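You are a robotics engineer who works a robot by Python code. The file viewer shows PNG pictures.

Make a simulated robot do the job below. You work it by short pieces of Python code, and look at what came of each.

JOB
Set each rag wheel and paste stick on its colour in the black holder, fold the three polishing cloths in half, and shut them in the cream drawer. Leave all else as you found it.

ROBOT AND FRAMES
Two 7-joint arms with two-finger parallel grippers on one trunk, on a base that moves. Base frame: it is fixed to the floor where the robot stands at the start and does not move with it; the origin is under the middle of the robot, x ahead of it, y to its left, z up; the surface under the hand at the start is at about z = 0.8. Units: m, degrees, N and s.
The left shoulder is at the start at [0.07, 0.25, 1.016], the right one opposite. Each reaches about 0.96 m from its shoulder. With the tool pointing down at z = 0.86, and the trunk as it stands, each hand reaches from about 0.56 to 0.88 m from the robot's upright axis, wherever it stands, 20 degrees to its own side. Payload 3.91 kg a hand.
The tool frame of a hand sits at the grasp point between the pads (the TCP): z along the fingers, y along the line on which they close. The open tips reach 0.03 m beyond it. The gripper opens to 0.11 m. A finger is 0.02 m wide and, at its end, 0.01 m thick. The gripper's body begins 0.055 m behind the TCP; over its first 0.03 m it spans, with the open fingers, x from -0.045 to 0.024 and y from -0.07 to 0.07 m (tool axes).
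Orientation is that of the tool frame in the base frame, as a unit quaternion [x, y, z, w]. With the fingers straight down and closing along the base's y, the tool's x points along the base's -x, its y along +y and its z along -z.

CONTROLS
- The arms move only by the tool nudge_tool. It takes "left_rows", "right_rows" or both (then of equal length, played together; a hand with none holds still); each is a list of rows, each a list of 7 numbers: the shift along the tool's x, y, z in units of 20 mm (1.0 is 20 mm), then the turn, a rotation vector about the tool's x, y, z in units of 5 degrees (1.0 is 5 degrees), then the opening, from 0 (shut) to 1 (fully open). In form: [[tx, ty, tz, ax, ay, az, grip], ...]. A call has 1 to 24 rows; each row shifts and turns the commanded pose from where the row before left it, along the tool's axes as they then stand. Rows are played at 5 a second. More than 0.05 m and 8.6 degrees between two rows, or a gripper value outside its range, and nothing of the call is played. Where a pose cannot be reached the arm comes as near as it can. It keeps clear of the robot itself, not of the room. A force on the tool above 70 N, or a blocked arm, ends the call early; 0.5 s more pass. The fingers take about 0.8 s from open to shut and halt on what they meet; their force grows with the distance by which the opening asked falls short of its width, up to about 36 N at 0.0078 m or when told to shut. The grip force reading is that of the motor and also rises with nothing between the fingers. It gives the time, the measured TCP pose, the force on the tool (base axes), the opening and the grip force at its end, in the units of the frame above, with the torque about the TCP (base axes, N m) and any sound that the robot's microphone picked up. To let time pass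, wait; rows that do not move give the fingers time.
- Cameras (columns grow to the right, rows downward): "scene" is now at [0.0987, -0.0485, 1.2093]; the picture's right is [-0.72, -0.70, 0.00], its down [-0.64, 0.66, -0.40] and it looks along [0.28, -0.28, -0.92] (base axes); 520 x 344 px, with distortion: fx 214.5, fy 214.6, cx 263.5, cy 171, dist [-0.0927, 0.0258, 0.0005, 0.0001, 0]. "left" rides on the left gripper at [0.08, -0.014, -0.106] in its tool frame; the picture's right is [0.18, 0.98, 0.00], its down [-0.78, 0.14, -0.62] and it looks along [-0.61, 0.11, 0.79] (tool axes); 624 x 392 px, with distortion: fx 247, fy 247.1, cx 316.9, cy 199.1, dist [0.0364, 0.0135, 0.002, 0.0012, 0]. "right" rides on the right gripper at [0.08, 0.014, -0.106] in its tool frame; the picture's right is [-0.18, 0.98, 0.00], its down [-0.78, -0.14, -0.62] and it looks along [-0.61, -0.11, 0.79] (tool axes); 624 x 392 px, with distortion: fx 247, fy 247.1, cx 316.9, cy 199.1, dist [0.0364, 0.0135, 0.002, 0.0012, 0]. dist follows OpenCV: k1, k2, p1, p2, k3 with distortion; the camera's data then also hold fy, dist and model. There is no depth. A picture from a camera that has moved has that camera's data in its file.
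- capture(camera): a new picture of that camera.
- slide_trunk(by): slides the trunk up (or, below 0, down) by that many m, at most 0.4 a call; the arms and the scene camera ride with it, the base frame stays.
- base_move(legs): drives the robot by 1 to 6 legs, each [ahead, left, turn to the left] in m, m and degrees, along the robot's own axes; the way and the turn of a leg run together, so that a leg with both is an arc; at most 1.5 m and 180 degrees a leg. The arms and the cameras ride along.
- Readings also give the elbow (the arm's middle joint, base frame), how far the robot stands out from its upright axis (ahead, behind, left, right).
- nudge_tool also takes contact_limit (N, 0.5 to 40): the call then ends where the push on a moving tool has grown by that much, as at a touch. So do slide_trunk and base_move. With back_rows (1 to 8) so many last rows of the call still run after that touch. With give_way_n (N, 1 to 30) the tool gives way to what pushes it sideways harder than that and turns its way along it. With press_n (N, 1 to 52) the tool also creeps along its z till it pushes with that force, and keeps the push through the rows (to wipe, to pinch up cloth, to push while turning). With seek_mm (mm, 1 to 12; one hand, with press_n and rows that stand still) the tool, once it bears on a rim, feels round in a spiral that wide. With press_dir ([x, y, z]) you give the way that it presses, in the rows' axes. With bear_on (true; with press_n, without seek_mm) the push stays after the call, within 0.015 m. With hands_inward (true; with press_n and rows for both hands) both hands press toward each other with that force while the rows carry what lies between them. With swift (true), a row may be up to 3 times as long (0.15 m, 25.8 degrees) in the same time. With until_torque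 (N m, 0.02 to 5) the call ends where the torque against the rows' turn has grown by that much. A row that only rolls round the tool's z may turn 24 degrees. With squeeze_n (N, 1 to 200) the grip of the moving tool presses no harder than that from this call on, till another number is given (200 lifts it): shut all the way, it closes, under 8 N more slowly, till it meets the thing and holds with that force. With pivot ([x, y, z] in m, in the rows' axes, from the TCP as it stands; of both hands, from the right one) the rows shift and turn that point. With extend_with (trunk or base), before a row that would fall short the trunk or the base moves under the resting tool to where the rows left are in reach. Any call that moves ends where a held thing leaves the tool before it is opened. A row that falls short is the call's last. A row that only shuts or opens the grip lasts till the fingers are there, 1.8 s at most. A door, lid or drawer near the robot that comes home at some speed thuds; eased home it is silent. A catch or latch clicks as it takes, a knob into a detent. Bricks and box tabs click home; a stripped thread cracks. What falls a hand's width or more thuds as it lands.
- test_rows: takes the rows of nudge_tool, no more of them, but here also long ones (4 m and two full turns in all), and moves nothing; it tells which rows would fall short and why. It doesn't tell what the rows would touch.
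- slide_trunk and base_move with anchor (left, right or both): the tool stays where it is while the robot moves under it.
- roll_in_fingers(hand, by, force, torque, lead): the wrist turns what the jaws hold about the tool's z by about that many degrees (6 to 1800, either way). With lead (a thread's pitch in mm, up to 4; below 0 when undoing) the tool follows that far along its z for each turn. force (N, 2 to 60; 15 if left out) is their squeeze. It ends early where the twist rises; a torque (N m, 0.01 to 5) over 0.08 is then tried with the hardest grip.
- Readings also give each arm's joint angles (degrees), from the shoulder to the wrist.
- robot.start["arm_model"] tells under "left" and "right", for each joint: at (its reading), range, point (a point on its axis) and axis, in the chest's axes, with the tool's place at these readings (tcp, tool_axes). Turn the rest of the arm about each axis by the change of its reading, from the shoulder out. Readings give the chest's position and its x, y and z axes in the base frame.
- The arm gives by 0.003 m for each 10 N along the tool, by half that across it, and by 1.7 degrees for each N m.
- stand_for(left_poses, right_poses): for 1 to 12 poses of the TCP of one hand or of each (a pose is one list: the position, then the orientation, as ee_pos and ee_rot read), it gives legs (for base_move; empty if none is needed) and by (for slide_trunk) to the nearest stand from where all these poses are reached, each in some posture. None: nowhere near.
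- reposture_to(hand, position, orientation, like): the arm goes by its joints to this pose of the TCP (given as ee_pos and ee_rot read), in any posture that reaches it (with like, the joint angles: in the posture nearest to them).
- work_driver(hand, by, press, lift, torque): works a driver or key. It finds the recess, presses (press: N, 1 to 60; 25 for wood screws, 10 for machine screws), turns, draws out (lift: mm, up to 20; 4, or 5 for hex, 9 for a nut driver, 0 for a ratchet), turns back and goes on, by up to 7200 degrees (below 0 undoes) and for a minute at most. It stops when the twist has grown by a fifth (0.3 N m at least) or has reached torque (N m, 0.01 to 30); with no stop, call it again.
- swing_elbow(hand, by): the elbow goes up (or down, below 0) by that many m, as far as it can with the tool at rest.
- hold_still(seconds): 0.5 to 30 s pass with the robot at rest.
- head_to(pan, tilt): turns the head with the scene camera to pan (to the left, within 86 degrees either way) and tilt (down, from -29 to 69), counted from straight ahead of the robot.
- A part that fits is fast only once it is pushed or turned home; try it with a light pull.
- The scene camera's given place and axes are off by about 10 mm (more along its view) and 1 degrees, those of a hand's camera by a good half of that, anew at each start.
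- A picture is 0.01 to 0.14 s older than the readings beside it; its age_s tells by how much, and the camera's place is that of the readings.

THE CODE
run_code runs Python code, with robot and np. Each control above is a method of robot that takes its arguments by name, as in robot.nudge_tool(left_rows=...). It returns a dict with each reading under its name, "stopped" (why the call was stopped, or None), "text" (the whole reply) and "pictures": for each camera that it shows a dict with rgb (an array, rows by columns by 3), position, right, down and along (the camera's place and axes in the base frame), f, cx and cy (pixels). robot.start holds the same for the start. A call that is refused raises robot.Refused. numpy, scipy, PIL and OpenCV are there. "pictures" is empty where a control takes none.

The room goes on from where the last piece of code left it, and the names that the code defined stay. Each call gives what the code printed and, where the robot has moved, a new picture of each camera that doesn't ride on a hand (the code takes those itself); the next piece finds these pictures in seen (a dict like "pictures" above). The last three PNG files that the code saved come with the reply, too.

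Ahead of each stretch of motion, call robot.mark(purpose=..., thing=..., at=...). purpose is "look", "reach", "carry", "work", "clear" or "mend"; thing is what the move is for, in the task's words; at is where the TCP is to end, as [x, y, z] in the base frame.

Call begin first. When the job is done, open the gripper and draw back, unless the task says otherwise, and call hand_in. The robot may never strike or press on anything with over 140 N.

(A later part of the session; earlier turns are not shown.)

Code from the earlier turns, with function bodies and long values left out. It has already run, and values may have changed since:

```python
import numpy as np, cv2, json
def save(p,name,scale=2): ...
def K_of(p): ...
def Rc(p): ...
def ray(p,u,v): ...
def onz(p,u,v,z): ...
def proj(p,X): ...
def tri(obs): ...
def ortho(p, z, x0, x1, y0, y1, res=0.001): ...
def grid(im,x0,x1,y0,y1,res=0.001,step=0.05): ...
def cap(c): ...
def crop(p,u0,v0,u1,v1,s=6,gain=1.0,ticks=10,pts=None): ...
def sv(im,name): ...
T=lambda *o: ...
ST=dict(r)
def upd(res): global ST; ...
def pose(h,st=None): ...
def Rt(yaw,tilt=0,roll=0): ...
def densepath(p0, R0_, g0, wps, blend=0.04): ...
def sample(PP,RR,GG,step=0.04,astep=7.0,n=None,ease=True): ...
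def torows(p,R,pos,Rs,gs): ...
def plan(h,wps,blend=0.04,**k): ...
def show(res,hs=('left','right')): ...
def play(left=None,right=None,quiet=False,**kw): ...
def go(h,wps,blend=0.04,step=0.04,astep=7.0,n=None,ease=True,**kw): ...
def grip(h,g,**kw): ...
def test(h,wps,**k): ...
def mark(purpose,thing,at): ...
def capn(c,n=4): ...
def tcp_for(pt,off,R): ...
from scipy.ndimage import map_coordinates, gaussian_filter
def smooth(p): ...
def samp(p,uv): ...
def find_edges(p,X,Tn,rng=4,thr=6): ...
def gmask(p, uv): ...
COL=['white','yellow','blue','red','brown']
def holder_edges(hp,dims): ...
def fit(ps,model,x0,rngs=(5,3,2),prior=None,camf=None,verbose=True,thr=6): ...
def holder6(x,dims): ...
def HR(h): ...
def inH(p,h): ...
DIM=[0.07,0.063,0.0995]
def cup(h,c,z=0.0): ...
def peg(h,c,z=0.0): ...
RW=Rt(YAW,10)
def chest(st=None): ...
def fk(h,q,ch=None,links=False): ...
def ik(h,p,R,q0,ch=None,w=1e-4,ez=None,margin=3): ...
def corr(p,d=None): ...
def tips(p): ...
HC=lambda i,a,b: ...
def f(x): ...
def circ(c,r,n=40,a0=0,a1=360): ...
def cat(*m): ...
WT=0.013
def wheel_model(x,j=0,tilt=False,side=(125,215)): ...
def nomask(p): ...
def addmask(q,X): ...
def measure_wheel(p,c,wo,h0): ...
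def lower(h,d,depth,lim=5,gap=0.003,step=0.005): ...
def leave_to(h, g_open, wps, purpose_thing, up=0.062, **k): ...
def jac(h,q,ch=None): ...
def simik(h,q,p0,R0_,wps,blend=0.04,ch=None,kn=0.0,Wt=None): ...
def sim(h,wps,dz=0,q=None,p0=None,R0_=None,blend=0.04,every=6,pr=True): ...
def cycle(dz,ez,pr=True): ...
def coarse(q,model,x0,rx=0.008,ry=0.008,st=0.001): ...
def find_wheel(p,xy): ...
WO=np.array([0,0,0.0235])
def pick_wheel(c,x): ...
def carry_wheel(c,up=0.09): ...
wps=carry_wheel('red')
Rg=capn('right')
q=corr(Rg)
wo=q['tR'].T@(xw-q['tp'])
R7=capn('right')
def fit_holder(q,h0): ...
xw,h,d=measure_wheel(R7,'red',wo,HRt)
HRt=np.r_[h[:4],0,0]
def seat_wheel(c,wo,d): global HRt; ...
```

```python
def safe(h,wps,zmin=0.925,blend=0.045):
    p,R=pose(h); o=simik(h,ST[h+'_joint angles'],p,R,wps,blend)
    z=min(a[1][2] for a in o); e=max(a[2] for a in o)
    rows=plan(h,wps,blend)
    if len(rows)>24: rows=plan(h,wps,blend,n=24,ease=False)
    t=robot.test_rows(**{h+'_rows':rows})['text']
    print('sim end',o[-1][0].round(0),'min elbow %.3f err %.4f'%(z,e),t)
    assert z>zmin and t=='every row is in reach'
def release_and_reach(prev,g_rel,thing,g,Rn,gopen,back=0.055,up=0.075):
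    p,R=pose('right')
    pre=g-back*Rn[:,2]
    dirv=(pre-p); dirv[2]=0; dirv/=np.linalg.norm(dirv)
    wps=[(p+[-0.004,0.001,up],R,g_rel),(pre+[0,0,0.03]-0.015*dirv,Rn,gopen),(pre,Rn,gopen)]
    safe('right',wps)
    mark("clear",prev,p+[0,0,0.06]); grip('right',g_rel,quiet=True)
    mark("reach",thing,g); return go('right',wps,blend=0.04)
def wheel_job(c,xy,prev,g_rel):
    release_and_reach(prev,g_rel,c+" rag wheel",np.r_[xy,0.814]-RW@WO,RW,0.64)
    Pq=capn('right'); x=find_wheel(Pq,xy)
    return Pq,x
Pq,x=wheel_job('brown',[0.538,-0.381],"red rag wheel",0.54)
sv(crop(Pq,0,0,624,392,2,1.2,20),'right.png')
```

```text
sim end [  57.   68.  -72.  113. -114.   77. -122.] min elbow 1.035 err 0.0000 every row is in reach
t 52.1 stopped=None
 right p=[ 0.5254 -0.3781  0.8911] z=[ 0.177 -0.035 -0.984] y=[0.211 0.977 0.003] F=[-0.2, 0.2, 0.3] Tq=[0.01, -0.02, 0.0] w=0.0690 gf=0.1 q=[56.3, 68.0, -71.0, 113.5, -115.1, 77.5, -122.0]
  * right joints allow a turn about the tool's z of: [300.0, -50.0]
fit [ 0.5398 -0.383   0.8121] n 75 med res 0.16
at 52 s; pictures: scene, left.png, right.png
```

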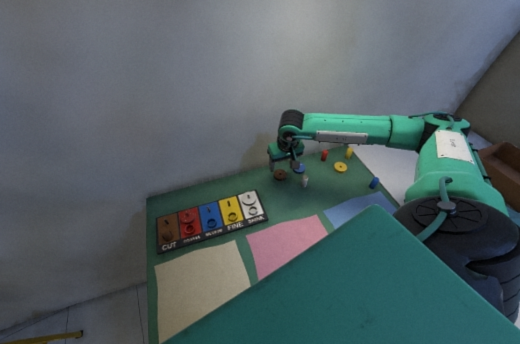

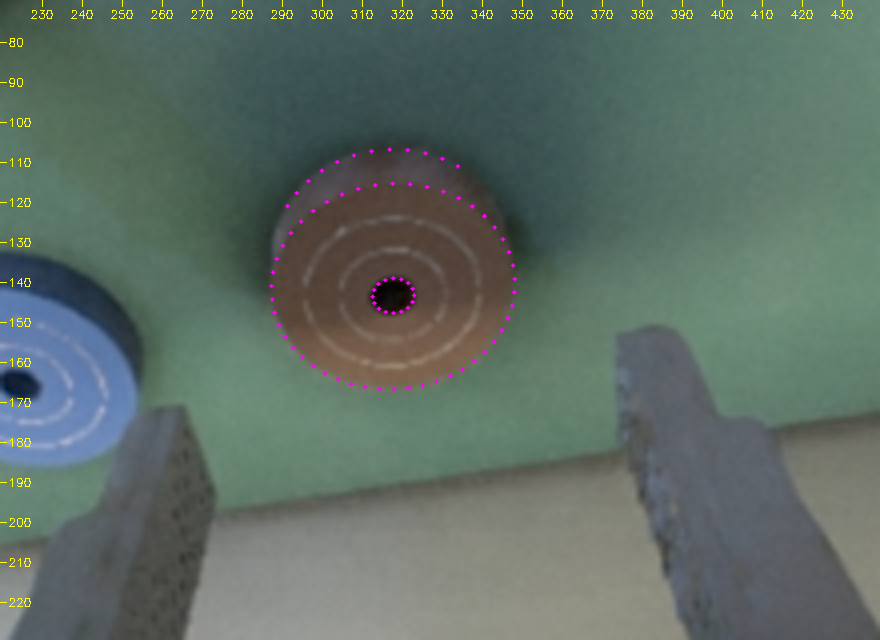

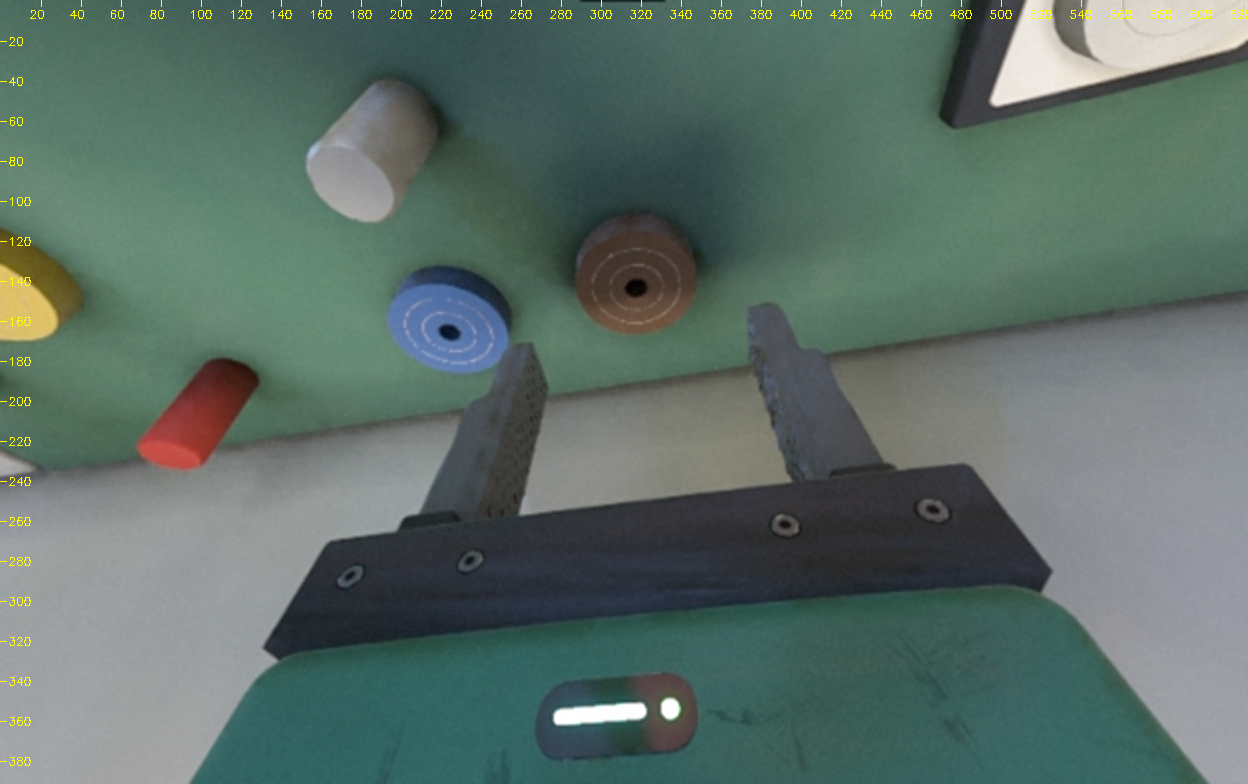

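```python
print('blue wheel',onz(corr(Pq),224.3,165.5,x[2]),'white stick top',onz(corr(Pq),175,91,x[2]+0.035),'red stick top',onz(corr(Pq),84.5,226,x[2]+0.035))
def wheel_pick_carry(c,x):
    assert abs(x[2]-0.8135)<0.004
    res=pick_wheel(c,x); assert 0.047<res['right_grip_width']<0.051
    q=corr(capn('right')); xw=fit([q],wheel_model,q['tp']+q['tR']@WO,rngs=(4,2,2)); wo=q['tR'].T@(xw-q['tp']); print('in hand',wo)
    assert abs(wo[2]-WO[2])<0.004
    p,R=pose('right'); pg=peg(HRt,c)
    wps=[(p+[-0.008,0.002,0.09],RW),(tcp_for(pg+[-0.003,-0.012,0.095],wo,RW),),(tcp_for(pg+[0,0,0.03+WT+0.010],wo,RW),)]
    safe('right',wps)
    mark("carry",c+" rag wheel",tcp_for(pg+[0,0,WT],wo,RW))
    go('right',wps,blend=0.045)
    xw,h,d=measure_wheel(capn('right'),c,wo,HRt)
    return wo,h,d
wo,h,d=wheel_pick_carry('brown',x)
```

```text
blue wheel [ 0.5272 -0.4671  0.8121] white stick top [ 0.4543 -0.4317  0.8471] red stick top [ 0.513  -0.5885  0.8471]
t 53.2 stopped=None
 right p=[ 0.5356 -0.3819  0.8353] z=[ 0.166 -0.044 -0.985] y=[ 0.22   0.975 -0.007] F=[-0.3, 0.2, 0.2] Tq=[-0.01, -0.03, 0.0] w=0.0651 gf=0.1 q=[52.5, 64.8, -73.1, 107.6, -118.9, 73.0, -122.6]
  * right joints allow a turn about the tool's z of: [340.0, -50.0]
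t 54.6 stopped=None
 right p=[ 0.5351 -0.3819  0.8356] z=[ 0.164 -0.038 -0.986] y=[ 0.22   0.976 -0.001] F=[-0.2, 0.3, 0.3] Tq=[-0.02, -0.01, -0.01] w=0.0488 gf=12.2 q=[52.5, 64.9, -73.0, 107.6, -118.6, 72.8, -122.7]
  * left_mean force: [0.37, 0.0, -0.26]
  * right_mean force: [-0.31, 0.19, 0.34]
  * right joints allow a turn about the tool's z of: [340.0, -50.0]
fit [ 0.5396 -0.3837  0.8126] n 51 med res 0.18
in hand [-0.0007 -0.001   0.0235]
sim end [  64.   10.  -79.   91. -125.   96.  -90.] min elbow 1.048 err 0.0000 every row is in reach
t 58.8 stopped=None
 right p=[0.5592 0.052  0.8878] z=[ 0.17  -0.043 -0.985] y=[ 0.22   0.976 -0.005] F=[-0.3, 0.0, 0.0] Tq=[0.01, -0.03, 0.01] w=0.0488 gf=12.2 q=[64.6, 9.9, -79.9, 91.7, -125.3, 95.9, -90.0]
  * right joints allow a turn about the tool's z of: [290.0, -90.0]
fit [0.5636 0.0505 0.8654] n 54 med res 0.17
fit [0.5628 0.0508 0.8663 0.2403 0.7992] n 52 med res 0.12
fit [  0.515   -0.0814   0.8118 -12.8748  -0.0084  -0.0068] n 131 med res 0.07
peg tip - wheel bottom (mm) [ -0.1   0.7 -10.6]
at 59 s; pictures: scene, right.png
```

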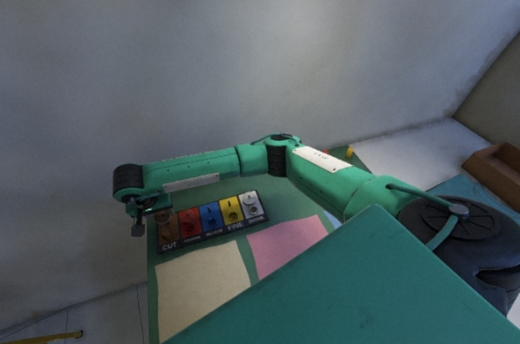

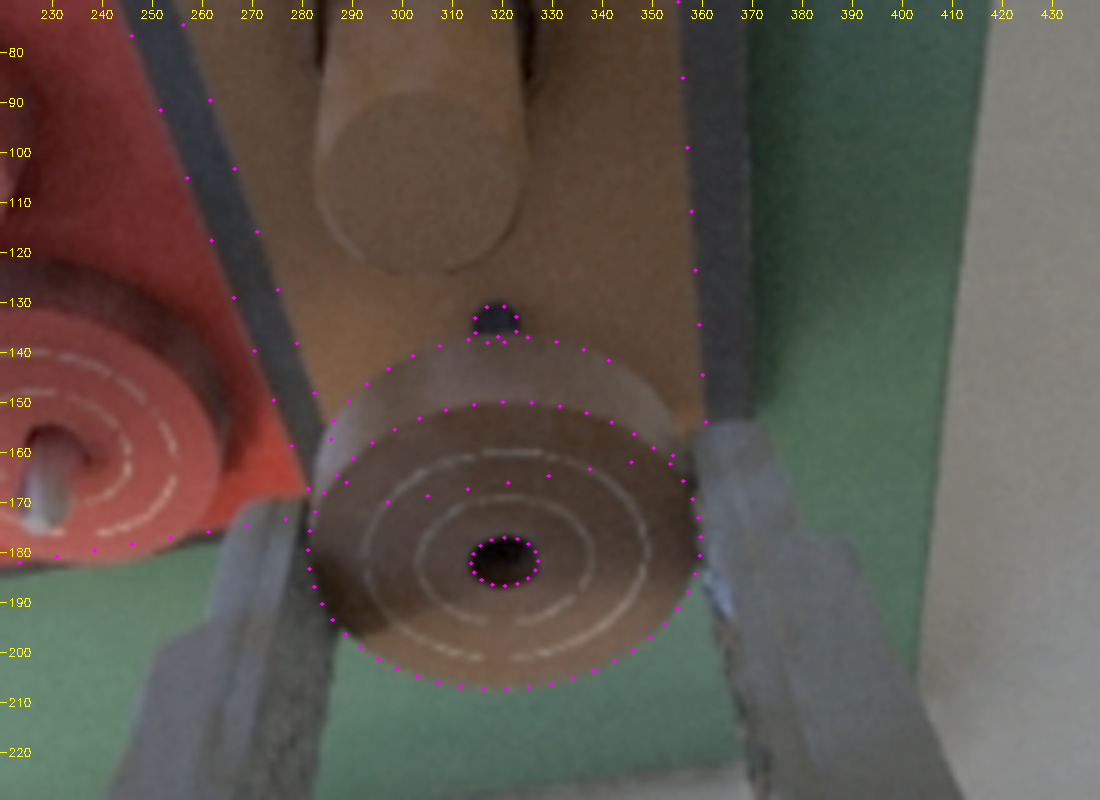

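```python
rem=seat_wheel('brown',wo,d)
assert abs(rem[2])<0.003
Pq,x=wheel_job('blue',[0.5272,-0.4671],"brown rag wheel",0.53)
sv(crop(Pq,0,0,624,392,2,1.2,20),'right.png')
```

```text
t 60.9 stopped=None
 right p=[0.5593 0.0533 0.8474] z=[ 0.17  -0.043 -0.985] y=[ 0.22   0.976 -0.005] F=[0.4, -0.6, 0.3] Tq=[-0.02, -0.02, 0.0] w=0.0488 gf=12.0 q=[62.3, 9.5, -82.4, 89.0, -127.6, 92.0, -90.4]
  * right joints allow a turn about the tool's z of: [290.0, -90.0]
left to go (mm) [-0.2 -0.6 -0.2]
sim end [  56.   77.  -72.  109. -110.   71. -133.] min elbow 1.037 err 0.0000 every row is in reach
t 65.9 stopped=None
 right p=[ 0.5149 -0.4631  0.8884] z=[ 0.175 -0.035 -0.984] y=[0.213 0.977 0.003] F=[-0.2, 0.1, 0.3] Tq=[0.0, -0.02, 0.0] w=0.0706 gf=0.0 q=[54.6, 76.7, -70.7, 109.4, -110.1, 70.9, -132.9]
  * right joints allow a turn about the tool's z of: [310.0, -40.0]
fit [ 0.5272 -0.4662  0.813 ] n 73 med res 0.19
at 66 s; pictures: scene, scene.png, left.png, right.png
```

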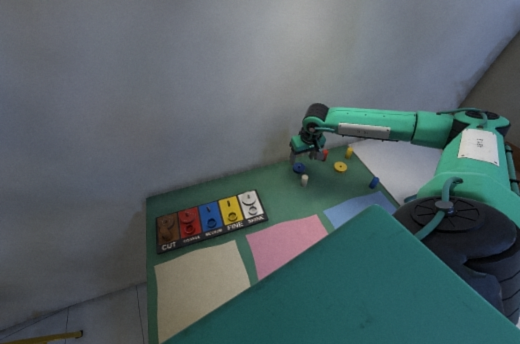

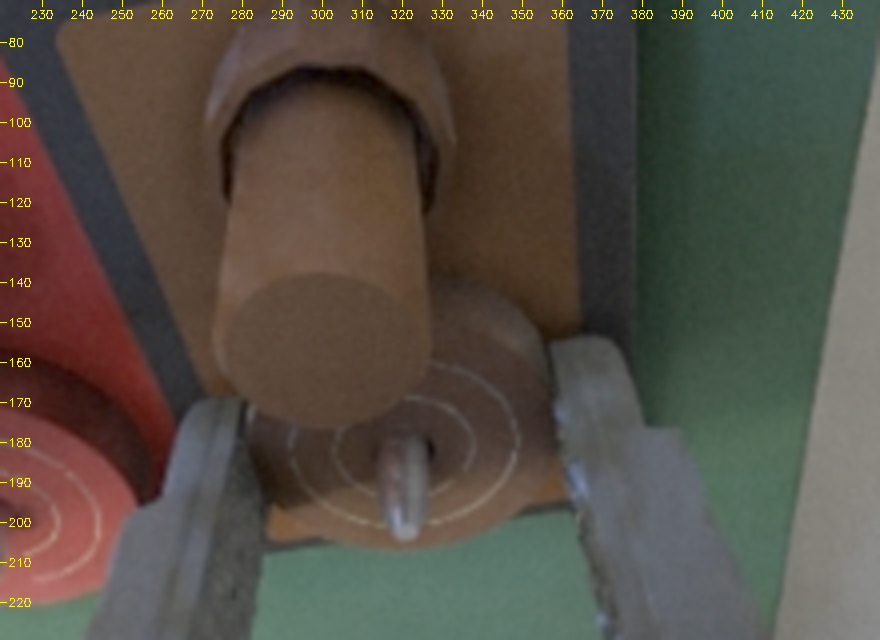

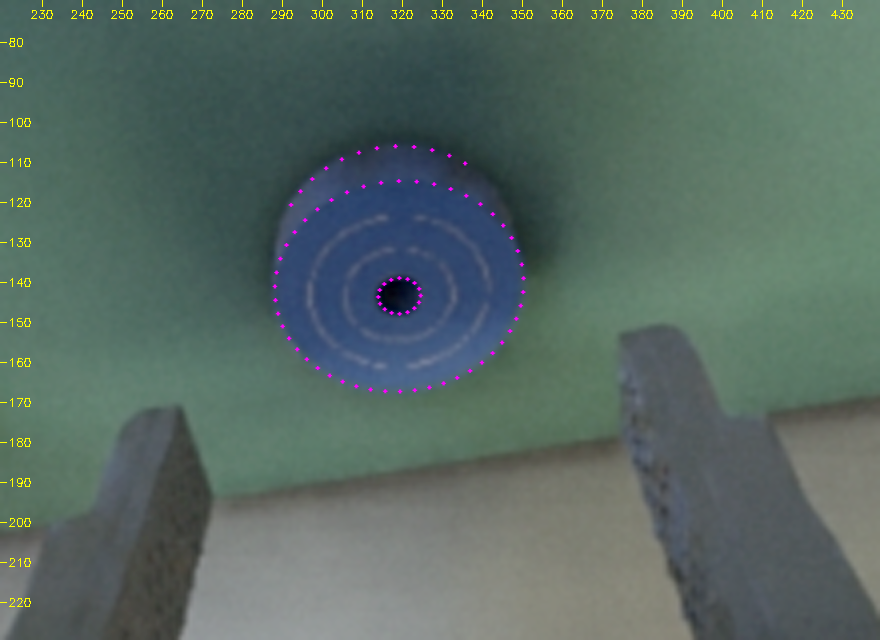

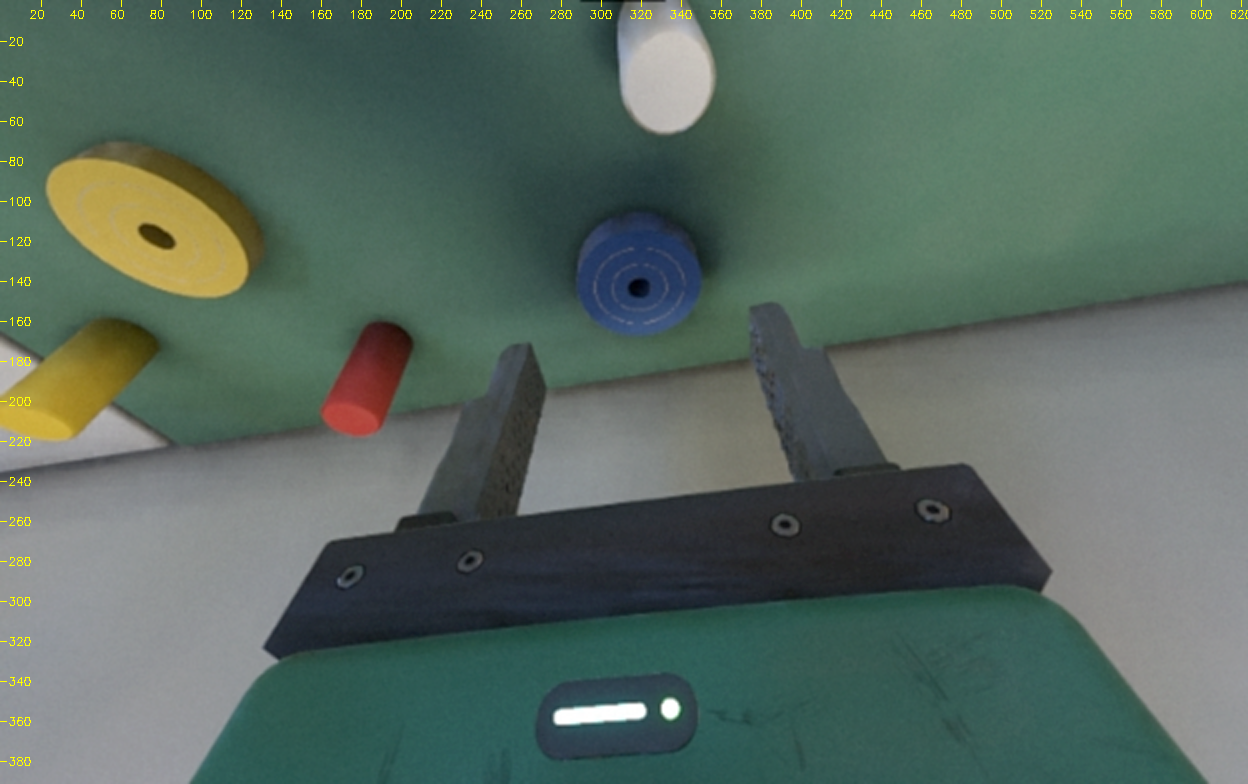

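```python
qq=corr(Pq)
Wy=onz(qq,78,117.5,x[2]); print('yellow wheel',Wy,'yellow stick top',onz(qq,18,212,x[2]+0.035),'red stick top',onz(qq,175,209,x[2]+0.035),'white',onz(qq,333.5,42,x[2]+0.035))
wo,h,d=wheel_pick_carry('blue',x)
assert np.hypot(d[0],d[1])<0.004 and abs(h[3]+12.8)<0.8
HRt=np.r_[h[:4],0,0]
rem=seat_wheel('blue',wo,d)
```

```text
yellow wheel [ 0.439  -0.6107  0.813 ] yellow stick top [ 0.4686 -0.6865  0.848 ] red stick top [ 0.5137 -0.5877  0.848 ] white [ 0.4549 -0.4303  0.848 ]
t 67.1 stopped=None
 right p=[ 0.5229 -0.4654  0.8362] z=[ 0.166 -0.038 -0.985] y=[ 0.218  0.976 -0.001] F=[-0.1, 0.0, 0.1] Tq=[0.02, -0.01, 0.0] w=0.0636 gf=0.0 q=[51.1, 73.2, -72.5, 104.4, -113.4, 66.6, -132.9]
  * right joints allow a turn about the tool's z of: [310.0, -40.0]
t 68.5 stopped=None
 right p=[ 0.5238 -0.4658  0.8366] z=[ 0.162 -0.036 -0.986] y=[0.219 0.976 0.   ] F=[-0.3, 0.1, 0.2] Tq=[0.01, -0.02, 0.0] w=0.0484 gf=12.6 q=[51.2, 73.1, -72.4, 104.2, -113.1, 66.8, -133.2]
  * left_mean force: [0.09, 0.14, -0.24]
  * right_mean force: [-0.22, -0.01, 0.27]
  * right joints allow a turn about the tool's z of: [310.0, -40.0]
fit [ 0.5284 -0.4671  0.8132] n 49 med res 0.2
in hand [-0.0008 -0.0009  0.0238]
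sim end [  61.   29.  -77.  110. -124.   96.  -92.] min elbow 1.047 err 0.0000 every row is in reach
t 72.3 stopped=None
 right p=[ 0.5263 -0.0835  0.8886] z=[ 0.172 -0.037 -0.984] y=[0.219 0.976 0.002] F=[-0.3, 0.0, 0.1] Tq=[0.02, -0.03, 0.0] w=0.0480 gf=12.3 q=[61.3, 29.7, -77.7, 110.0, -124.5, 95.3, -91.9]
  * right joints allow a turn about the tool's z of: [280.0, -90.0]
fit [ 0.5302 -0.0846  0.8663] n 55 med res 0.14
fit [ 0.5296 -0.0844  0.8671 -0.112   0.7961] n 55 med res 0.13
fit [  0.5143  -0.0813   0.8123 -12.8266  -0.0995  -0.0161] n 143 med res 0.08
peg tip - wheel bottom (mm) [  1.4  -0.6 -11. ]
t 74.5 stopped=None
 right p=[ 0.5275 -0.0843  0.8482] z=[ 0.17  -0.039 -0.985] y=[ 0.22   0.976 -0.001] F=[-0.7, -0.5, 1.8] Tq=[-0.02, 0.04, 0.01] w=0.0480 gf=13.9 q=[58.8, 29.6, -80.1, 107.2, -127.7, 91.3, -92.8]
  * right joints allow a turn about the tool's z of: [300.0, -90.0]
left to go (mm) [ 0.2  0.2 -0.6]
at 75 s; pictures: scene, right.png, scene.png
```

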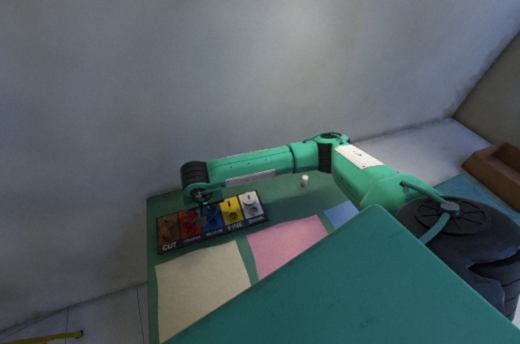

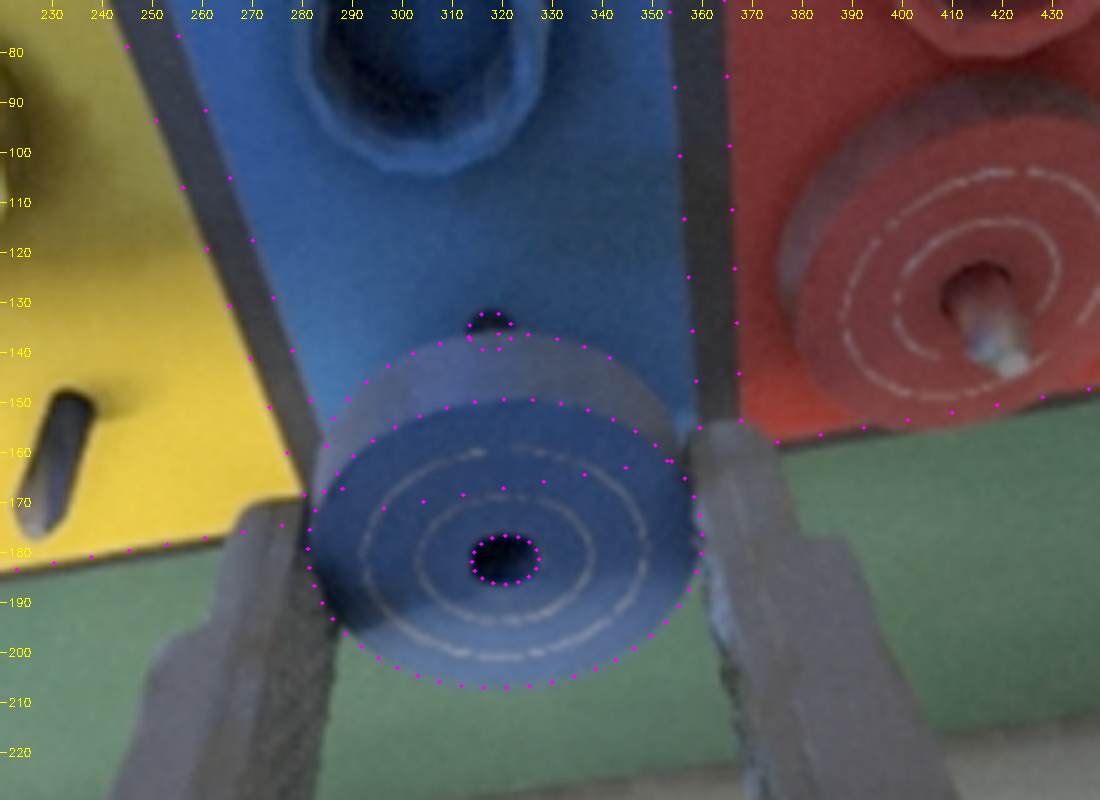

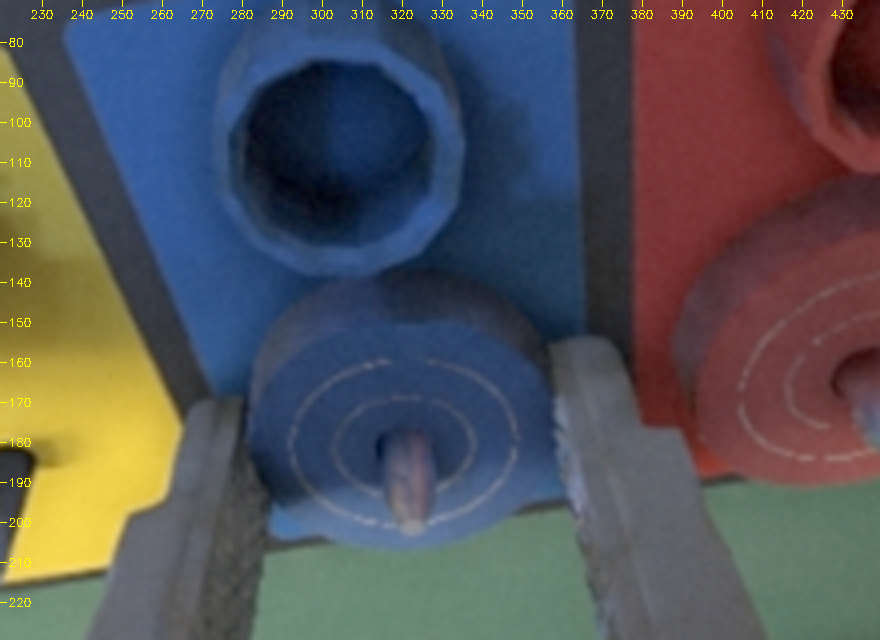

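```python
Pq,x=wheel_job('yellow',[0.4395,-0.6107],"blue rag wheel",0.53)
sv(crop(Pq,0,0,624,392,2,1.2,20),'right.png'); print(ST['right_elbow'])
```

```text
sim end [  51.   96.  -76.  106.  -98.   57. -154.] min elbow 1.038 err 0.0000 every row is in reach
t 79.7 stopped=None
 right p=[ 0.4277 -0.6081  0.8901] z=[ 0.174 -0.041 -0.984] y=[ 0.216  0.976 -0.003] F=[-0.3, 0.0, 0.1] Tq=[0.02, -0.04, 0.0] w=0.0702 gf=0.1 q=[47.3, 95.6, -72.1, 106.2, -98.7, 55.9, -153.0]
  * right joints allow a turn about the tool's z of: [320.0, -10.0]
fit [ 0.4395 -0.6093  0.8151] n 77 med res 0.08
[0.0598, -0.65, 1.2351]
at 80 s; pictures: scene, left.png, right.png
```

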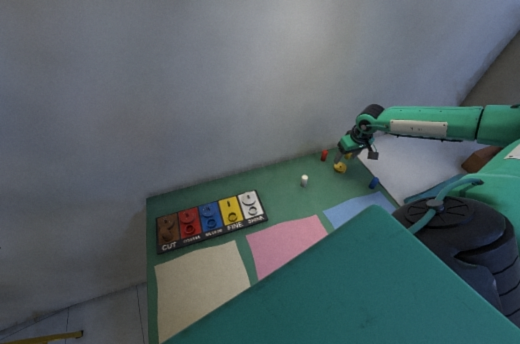

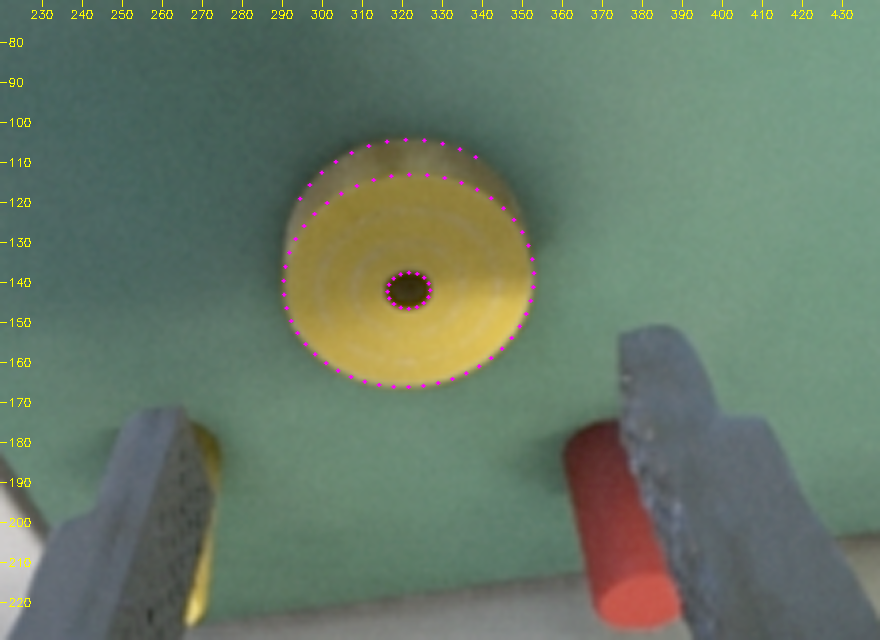

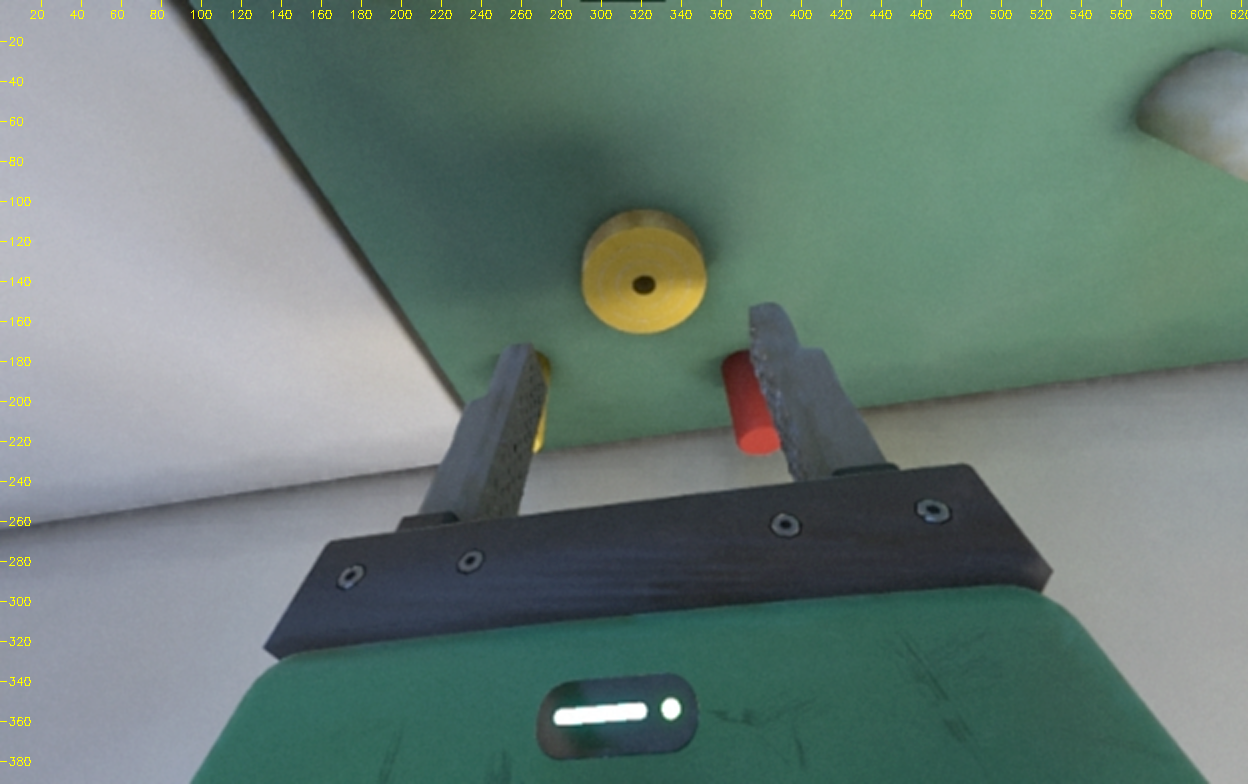

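```python
wo,h,d=wheel_pick_carry('yellow',x)
assert np.hypot(d[0],d[1])<0.007 and abs(h[3]+12.8)<0.9
HRt=np.r_[h[:4],0,0]
rem=seat_wheel('yellow',wo,d)
```

```text
t 81.0 stopped=None
 right p=[ 0.4355 -0.608   0.8377] z=[ 0.17  -0.036 -0.985] y=[0.214 0.977 0.001] F=[-0.2, 0.0, 0.3] Tq=[0.02, -0.01, 0.0] w=0.0640 gf=0.1 q=[44.1, 90.9, -74.2, 101.7, -101.5, 51.3, -152.0]
  * right joints allow a turn about the tool's z of: [320.0, -20.0]
t 82.1 stopped=None
 right p=[ 0.4358 -0.6083  0.8377] z=[ 0.169 -0.034 -0.985] y=[0.213 0.977 0.003] F=[0.0, 0.1, 0.4] Tq=[-0.01, -0.02, 0.0] w=0.0488 gf=13.3 q=[44.1, 90.8, -74.1, 101.5, -101.1, 51.5, -152.3]
  * left_mean force: [0.1, 0.15, -0.54]
  * right_mean force: [-0.23, 0.12, 0.17]
  * right joints allow a turn about the tool's z of: [320.0, -20.0]
fit [ 0.4399 -0.6093  0.8154] n 55 med res 0.13
in hand [ 0.0001 -0.0006  0.0228]
sim end [  57.   39.  -73.  116. -125.   95.  -97.] min elbow 1.046 err 0.0000 every row is in reach
t 86.4 stopped=None
 right p=[ 0.5135 -0.1521  0.8891] z=[ 0.172 -0.037 -0.984] y=[0.216 0.977 0.001] F=[-0.2, 0.0, 0.2] Tq=[0.01, -0.02, 0.0] w=0.0484 gf=13.1 q=[59.6, 40.1, -76.0, 116.2, -123.7, 93.1, -95.9]
  * right joints allow a turn about the tool's z of: [290.0, -80.0]
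fit [ 0.5177 -0.1532  0.8668] n 52 med res 0.17
fit [ 0.5169 -0.1529  0.8678  0.0123  1.0079] n 53 med res 0.17
fit [  0.5141  -0.081    0.8127 -12.8577  -0.1274  -0.1024] n 119 med res 0.1
peg tip - wheel bottom (mm) [ -1.9   0.1 -10.9]
t 88.5 stopped=None
 right p=[ 0.5112 -0.1518  0.8487] z=[ 0.172 -0.037 -0.984] y=[0.216 0.977 0.001] F=[-0.1, 0.2, 0.1] Tq=[-0.01, 0.0, 0.0] w=0.0488 gf=13.3 q=[56.7, 39.7, -78.4, 113.9, -127.5, 89.4, -96.2]
  * right joints allow a turn about the tool's z of: [300.0, -80.0]
left to go (mm) [ 0.4 -0.2 -0.5]
at 89 s; pictures: scene, right.png, scene.png
```

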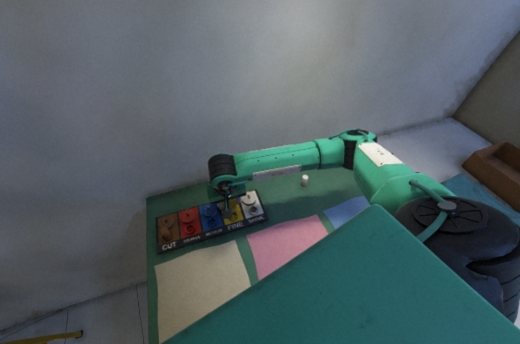

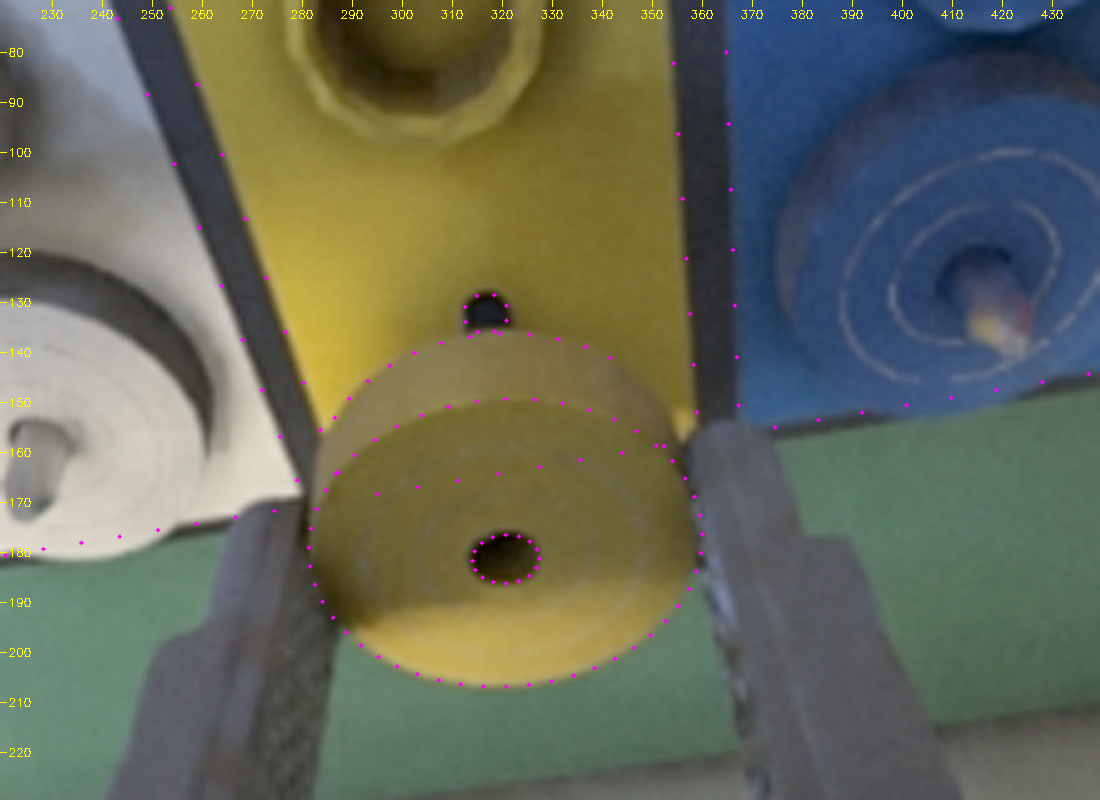

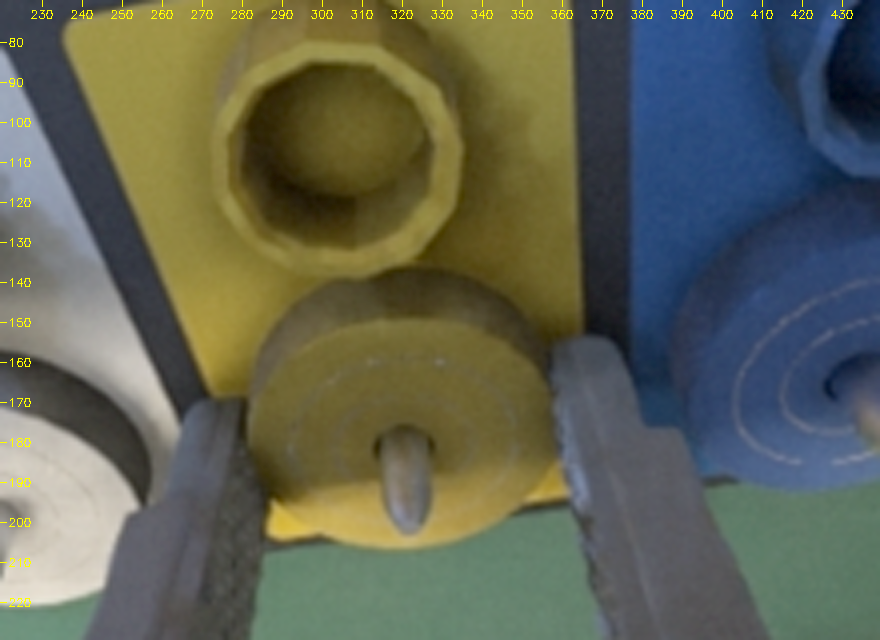

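```python
RS=Rt(-12.55,15)
SB=np.array([0.0094,0,0.0545])
SR=0.0108;SH=0.048
def stick_model_f(q,r=None,H=None):
    def m(x,j=0):
        rr=x[3] if len(x)>3 else SR; HH=x[4] if len(x)>4 else SH
        qq=q[j] if isinstance(q,list) else q
        v=qq['position']-x[:3]; a=np.degrees(np.arctan2(v[1],v[0])); b=np.degrees(np.arccos(min(1,rr/np.hypot(v[0],v[1]))))
        parts=[circ(x[:3]+[0,0,HH],rr,24),circ(x[:3],rr,10,a-b*0.85,a+b*0.85)]
        for s in(-1,1):
            an=np.radians(a+s*b); zs=np.linspace(0.004,HH-0.004,10)
            parts.append((x[:3]+np.stack([np.full(10,rr*np.cos(an)),np.full(10,rr*np.sin(an)),zs],1),np.tile([0,0,1.],(10,1))))
        return cat(*parts)
    return m
def find_stick(p,xy,z=0.801):
    q=corr(p); m=stick_model_f(q); x=coarse(q,m,list(xy)+[z],0.010,0.010)
    x=fit([q],m,x,rngs=(3,2,2),prior=lambda x:[(x[2]-z)*1000],thr=4)
    sv(crop(p,220,50,440,210,5,1.4,10,pts=proj(q,m(x)[0])),'left.png')
    return x
def stick_job(c,xy,prev,g_rel):
    release_and_reach(prev,g_rel,c+" paste stick",np.r_[xy,0.801]-RS@SB,RS,0.45)
    Pq=capn('right'); return Pq,find_stick(Pq,xy)
Pq,x=stick_job('red',[0.5135,-0.588],"yellow rag wheel",0.53)
sv(crop(Pq,0,0,624,392,2,1.2,20),'right.png'); print(ST['right_elbow'])
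```

```text
sim end [  54.   89.  -71.  103. -103.   60. -149.] min elbow 1.047 err 0.0000 every row is in reach
t 93.1 stopped=None
 right p=[ 0.4964 -0.584   0.9079] z=[ 0.251 -0.055 -0.966] y=[ 0.211  0.978 -0.001] F=[-0.2, -0.1, 0.3] Tq=[0.05, -0.01, 0.0] w=0.0495 gf=0.1 q=[51.5, 88.1, -68.9, 103.2, -103.3, 60.2, -149.0]
  * right joints allow a turn about the tool's z of: [320.0, -20.0]
fit [ 0.5142 -0.5852  0.8007] n 54 med res 0.15
[0.1002, -0.6491, 1.201]
at 93 s; pictures: scene, left.png, right.png
```

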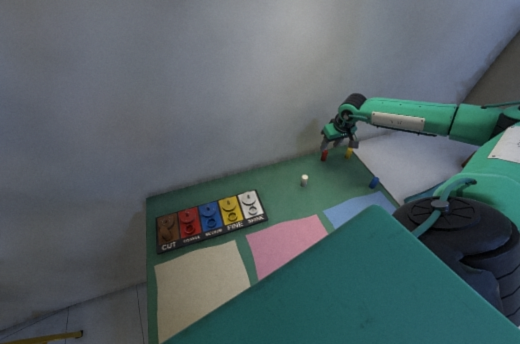

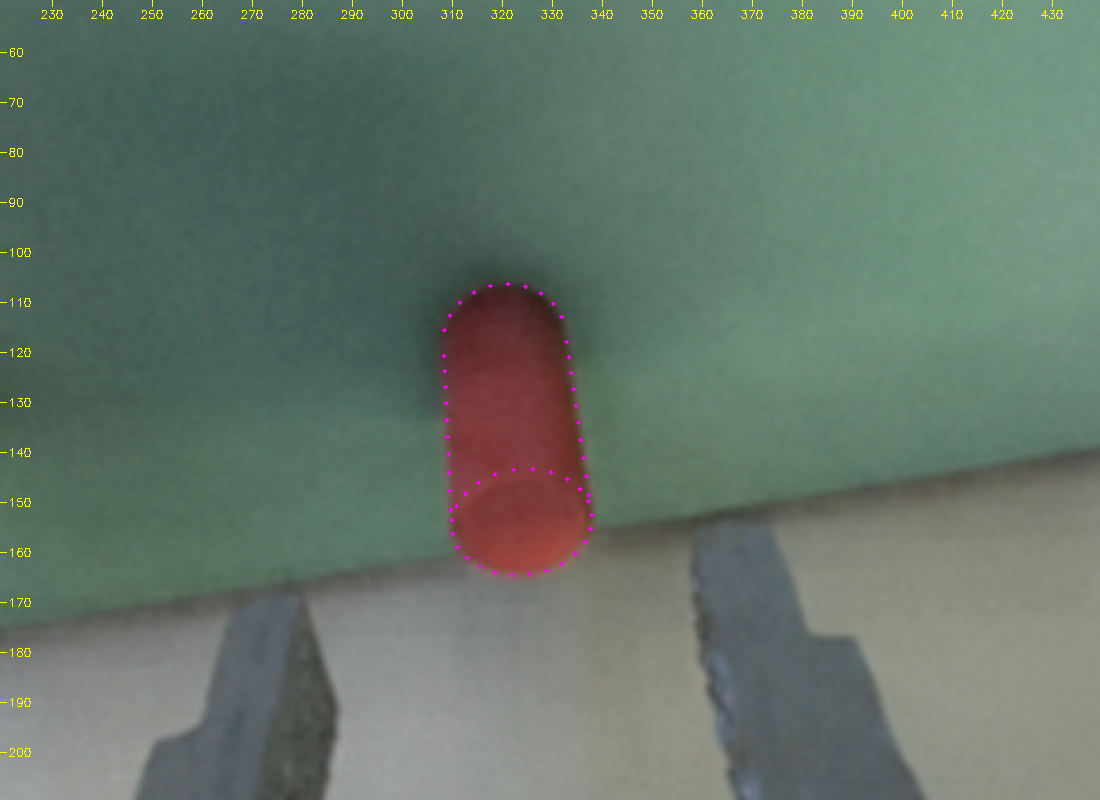

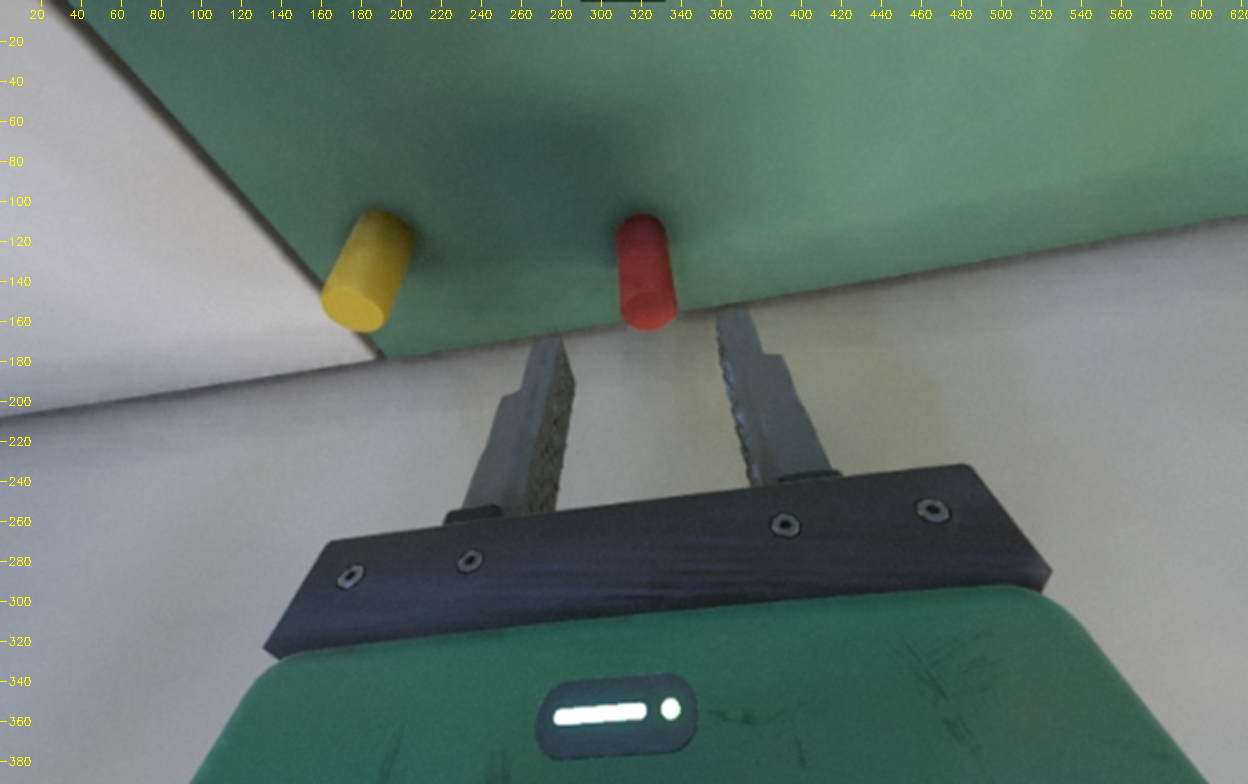

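```python
def stick_pick(c,x,Pq):
    assert abs(x[2]-0.801)<0.004
    go('right',[(x-RS@SB,RS,0.38)],step=0.022,quiet=True)
    Pa=capn('right')
    res=grip('right',0.0,squeeze_n=10); assert 0.018<res['right_grip_width']<0.024
    qs=[corr(Pq),corr(Pa)]
    x2=fit(qs,stick_model_f(qs),np.r_[x,SR,SH],rngs=(3,2,2),thr=4)
    q=corr(capn('right')); q['mask']=np.zeros(q['rgb'].shape[:2],np.uint8); m=stick_model_f(q)
    m2=lambda x,j=0: tuple(a[:34] for a in m(np.r_[x[:2],x2[2:]]))
    xs=fit([q],m2,x2[:2],rngs=(4,2,2),thr=4); xs=np.r_[xs,x2[2]]
    sv(crop(q,220,70,440,230,4,1.4,10,pts=proj(q,m2(xs)[0])),'left.png')
    so=q['tR'].T@(xs-q['tp']); print('in hand',so); return so,q['tR'].copy()
def stick_carry(c,so,Rg):
    p,R=pose('right'); cp=cup(HRt,c)
    wps=[(p+[-0.014,0.003,0.085],Rg),(tcp_for(cp+[-0.003,-0.012,0.075],so,Rg),),(tcp_for(cp+[0,0,0.026],so,Rg),)]
    safe('right',wps)
    mark("carry",c+" paste stick",tcp_for(cp,so,Rg))
    go('right',wps,blend=0.04)
    return stick_measure(c,so)
def stick_measure(c,so):
    p=capn('right'); q=corr(p); xs=q['tp']+q['tR']@so; X=stick_model_f(q)(xs)[0]
    qm=addmask(q,X)
    for cc in COL: qm=addmask(qm,np.r_[circ(peg(HRt,cc,0.013),0.025,16)[0],circ(peg(HRt,cc,0),0.025,16)[0]])
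    h=fit_holder(qm,HRt); d=cup(h,c,0.014)-xs; print('cup rim - stick base (mm)',(d*1000).round(1))
    sv(crop(p,200,50,440,230,5,1.4,10,pts=proj(q,np.r_[holder6(h,DIM)[0],X,circ(cup(h,c,0.014),0.0128,16)[0]])),'right.png')
    return h,d
so,Rg=stick_pick('red',x,Pq)
assert np.linalg.norm(so-SB)<0.005
h,d=stick_carry('red',so,Rg)
```

```text
t 96.3 stopped=None
 right p=[ 0.5094 -0.5839  0.8556] z=[ 0.249 -0.056 -0.967] y=[0.224 0.975 0.001] F=[-0.8, 0.6, 1.2] Tq=[0.0, 0.02, -0.02] w=0.0215 gf=9.0 q=[48.2, 83.5, -70.5, 98.2, -106.4, 55.9, -147.7]
  * left_mean force: [-0.24, 0.12, -0.44]
  * right_mean force: [-0.25, 0.11, 0.38]
  * right joints allow a turn about the tool's z of: [320.0, -20.0]
fit [ 0.51   -0.5842  0.8074  0.0105  0.0456] n 105 med res 0.25
fit [ 0.5098 -0.5844] n 34 med res 0.22
in hand [ 0.012  -0.0005  0.0466]
Traceback (most recent call last):
  File "code44", line 29, in <module>
    assert np.linalg.norm(so-SB)<0.005
           ^^^^^^^^^^^^^^^^^^^^^^^^^^^
AssertionError
at 96 s; pictures: scene, left.png
```

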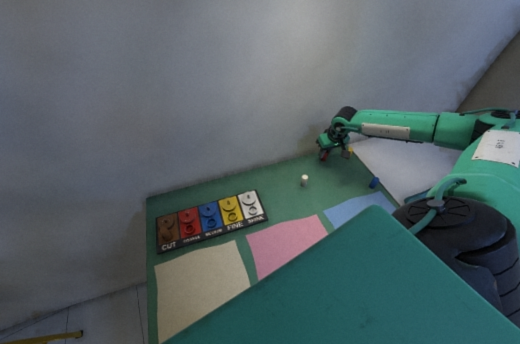

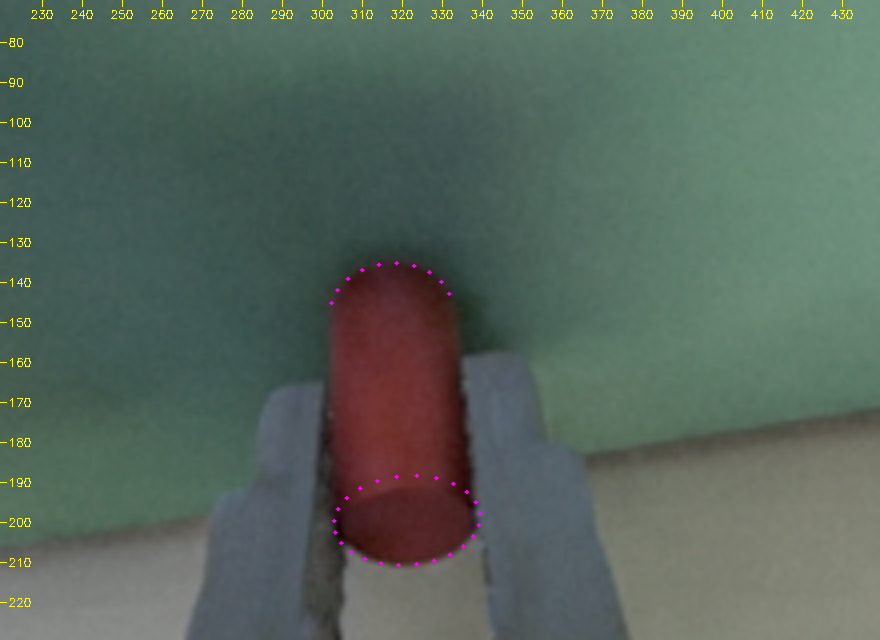

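```python
SR=0.011
def stick_inhand(z,xy):
    q=corr(capn('right')); q['mask']=np.zeros(q['rgb'].shape[:2],np.uint8); m=stick_model_f(q)
    idx=np.r_[0:5,19:24,24:34,34:37,44:47]
    m2=lambda x,j=0: tuple(a[idx] for a in m(np.r_[x[:2],z,SR,x[2]]))
    xs=fit([q],m2,np.r_[xy,0.047],rngs=(4,2,2),thr=4)
    sv(crop(q,220,70,440,230,4,1.4,10,pts=proj(q,m2(xs)[0])),'left.png')
    so=q['tR'].T@(np.r_[xs[:2],z]-q['tp']); print('in hand',so); return so,q['tR'].copy()
def stick_pick(c,x,Pq,z=0.801):
    assert abs(x[2]-z)<0.004
    go('right',[(x-RS@SB,RS,0.38)],step=0.022,quiet=True)
    res=grip('right',0.0,squeeze_n=10); assert 0.018<res['right_grip_width']<0.024
    return stick_inhand(z,x[:2])
so,Rg=stick_inhand(0.801,x[:2])
assert np.linalg.norm(so-SB)<0.004
h,d=stick_carry('red',so,Rg)
```

```text
fit [ 0.5149 -0.586   0.0478] n 26 med res 0.14
in hand [ 0.0084 -0.001   0.0542]
sim end [  60.   18.  -79.  110. -132.  102.  -83.] min elbow 1.024 err 0.0000 every row is in reach
t 101.2 stopped=None
 right p=[ 0.4912 -0.0042  0.8938] z=[ 0.257 -0.054 -0.965] y=[0.218 0.976 0.003] F=[-0.3, 0.1, 0.0] Tq=[0.01, -0.03, 0.0] w=0.0215 gf=9.4 q=[64.6, 19.4, -84.5, 111.3, -128.7, 98.2, -79.7]
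  * right joints allow a turn about the tool's z of: [270.0, -110.0]
fit [  0.5147  -0.0812   0.8122 -12.8873   0.0869  -0.109 ] n 103 med res 0.07
cup rim - stick base (mm) [  1.6   0.4 -13.3]
at 101 s; pictures: scene, left.png, right.png
```

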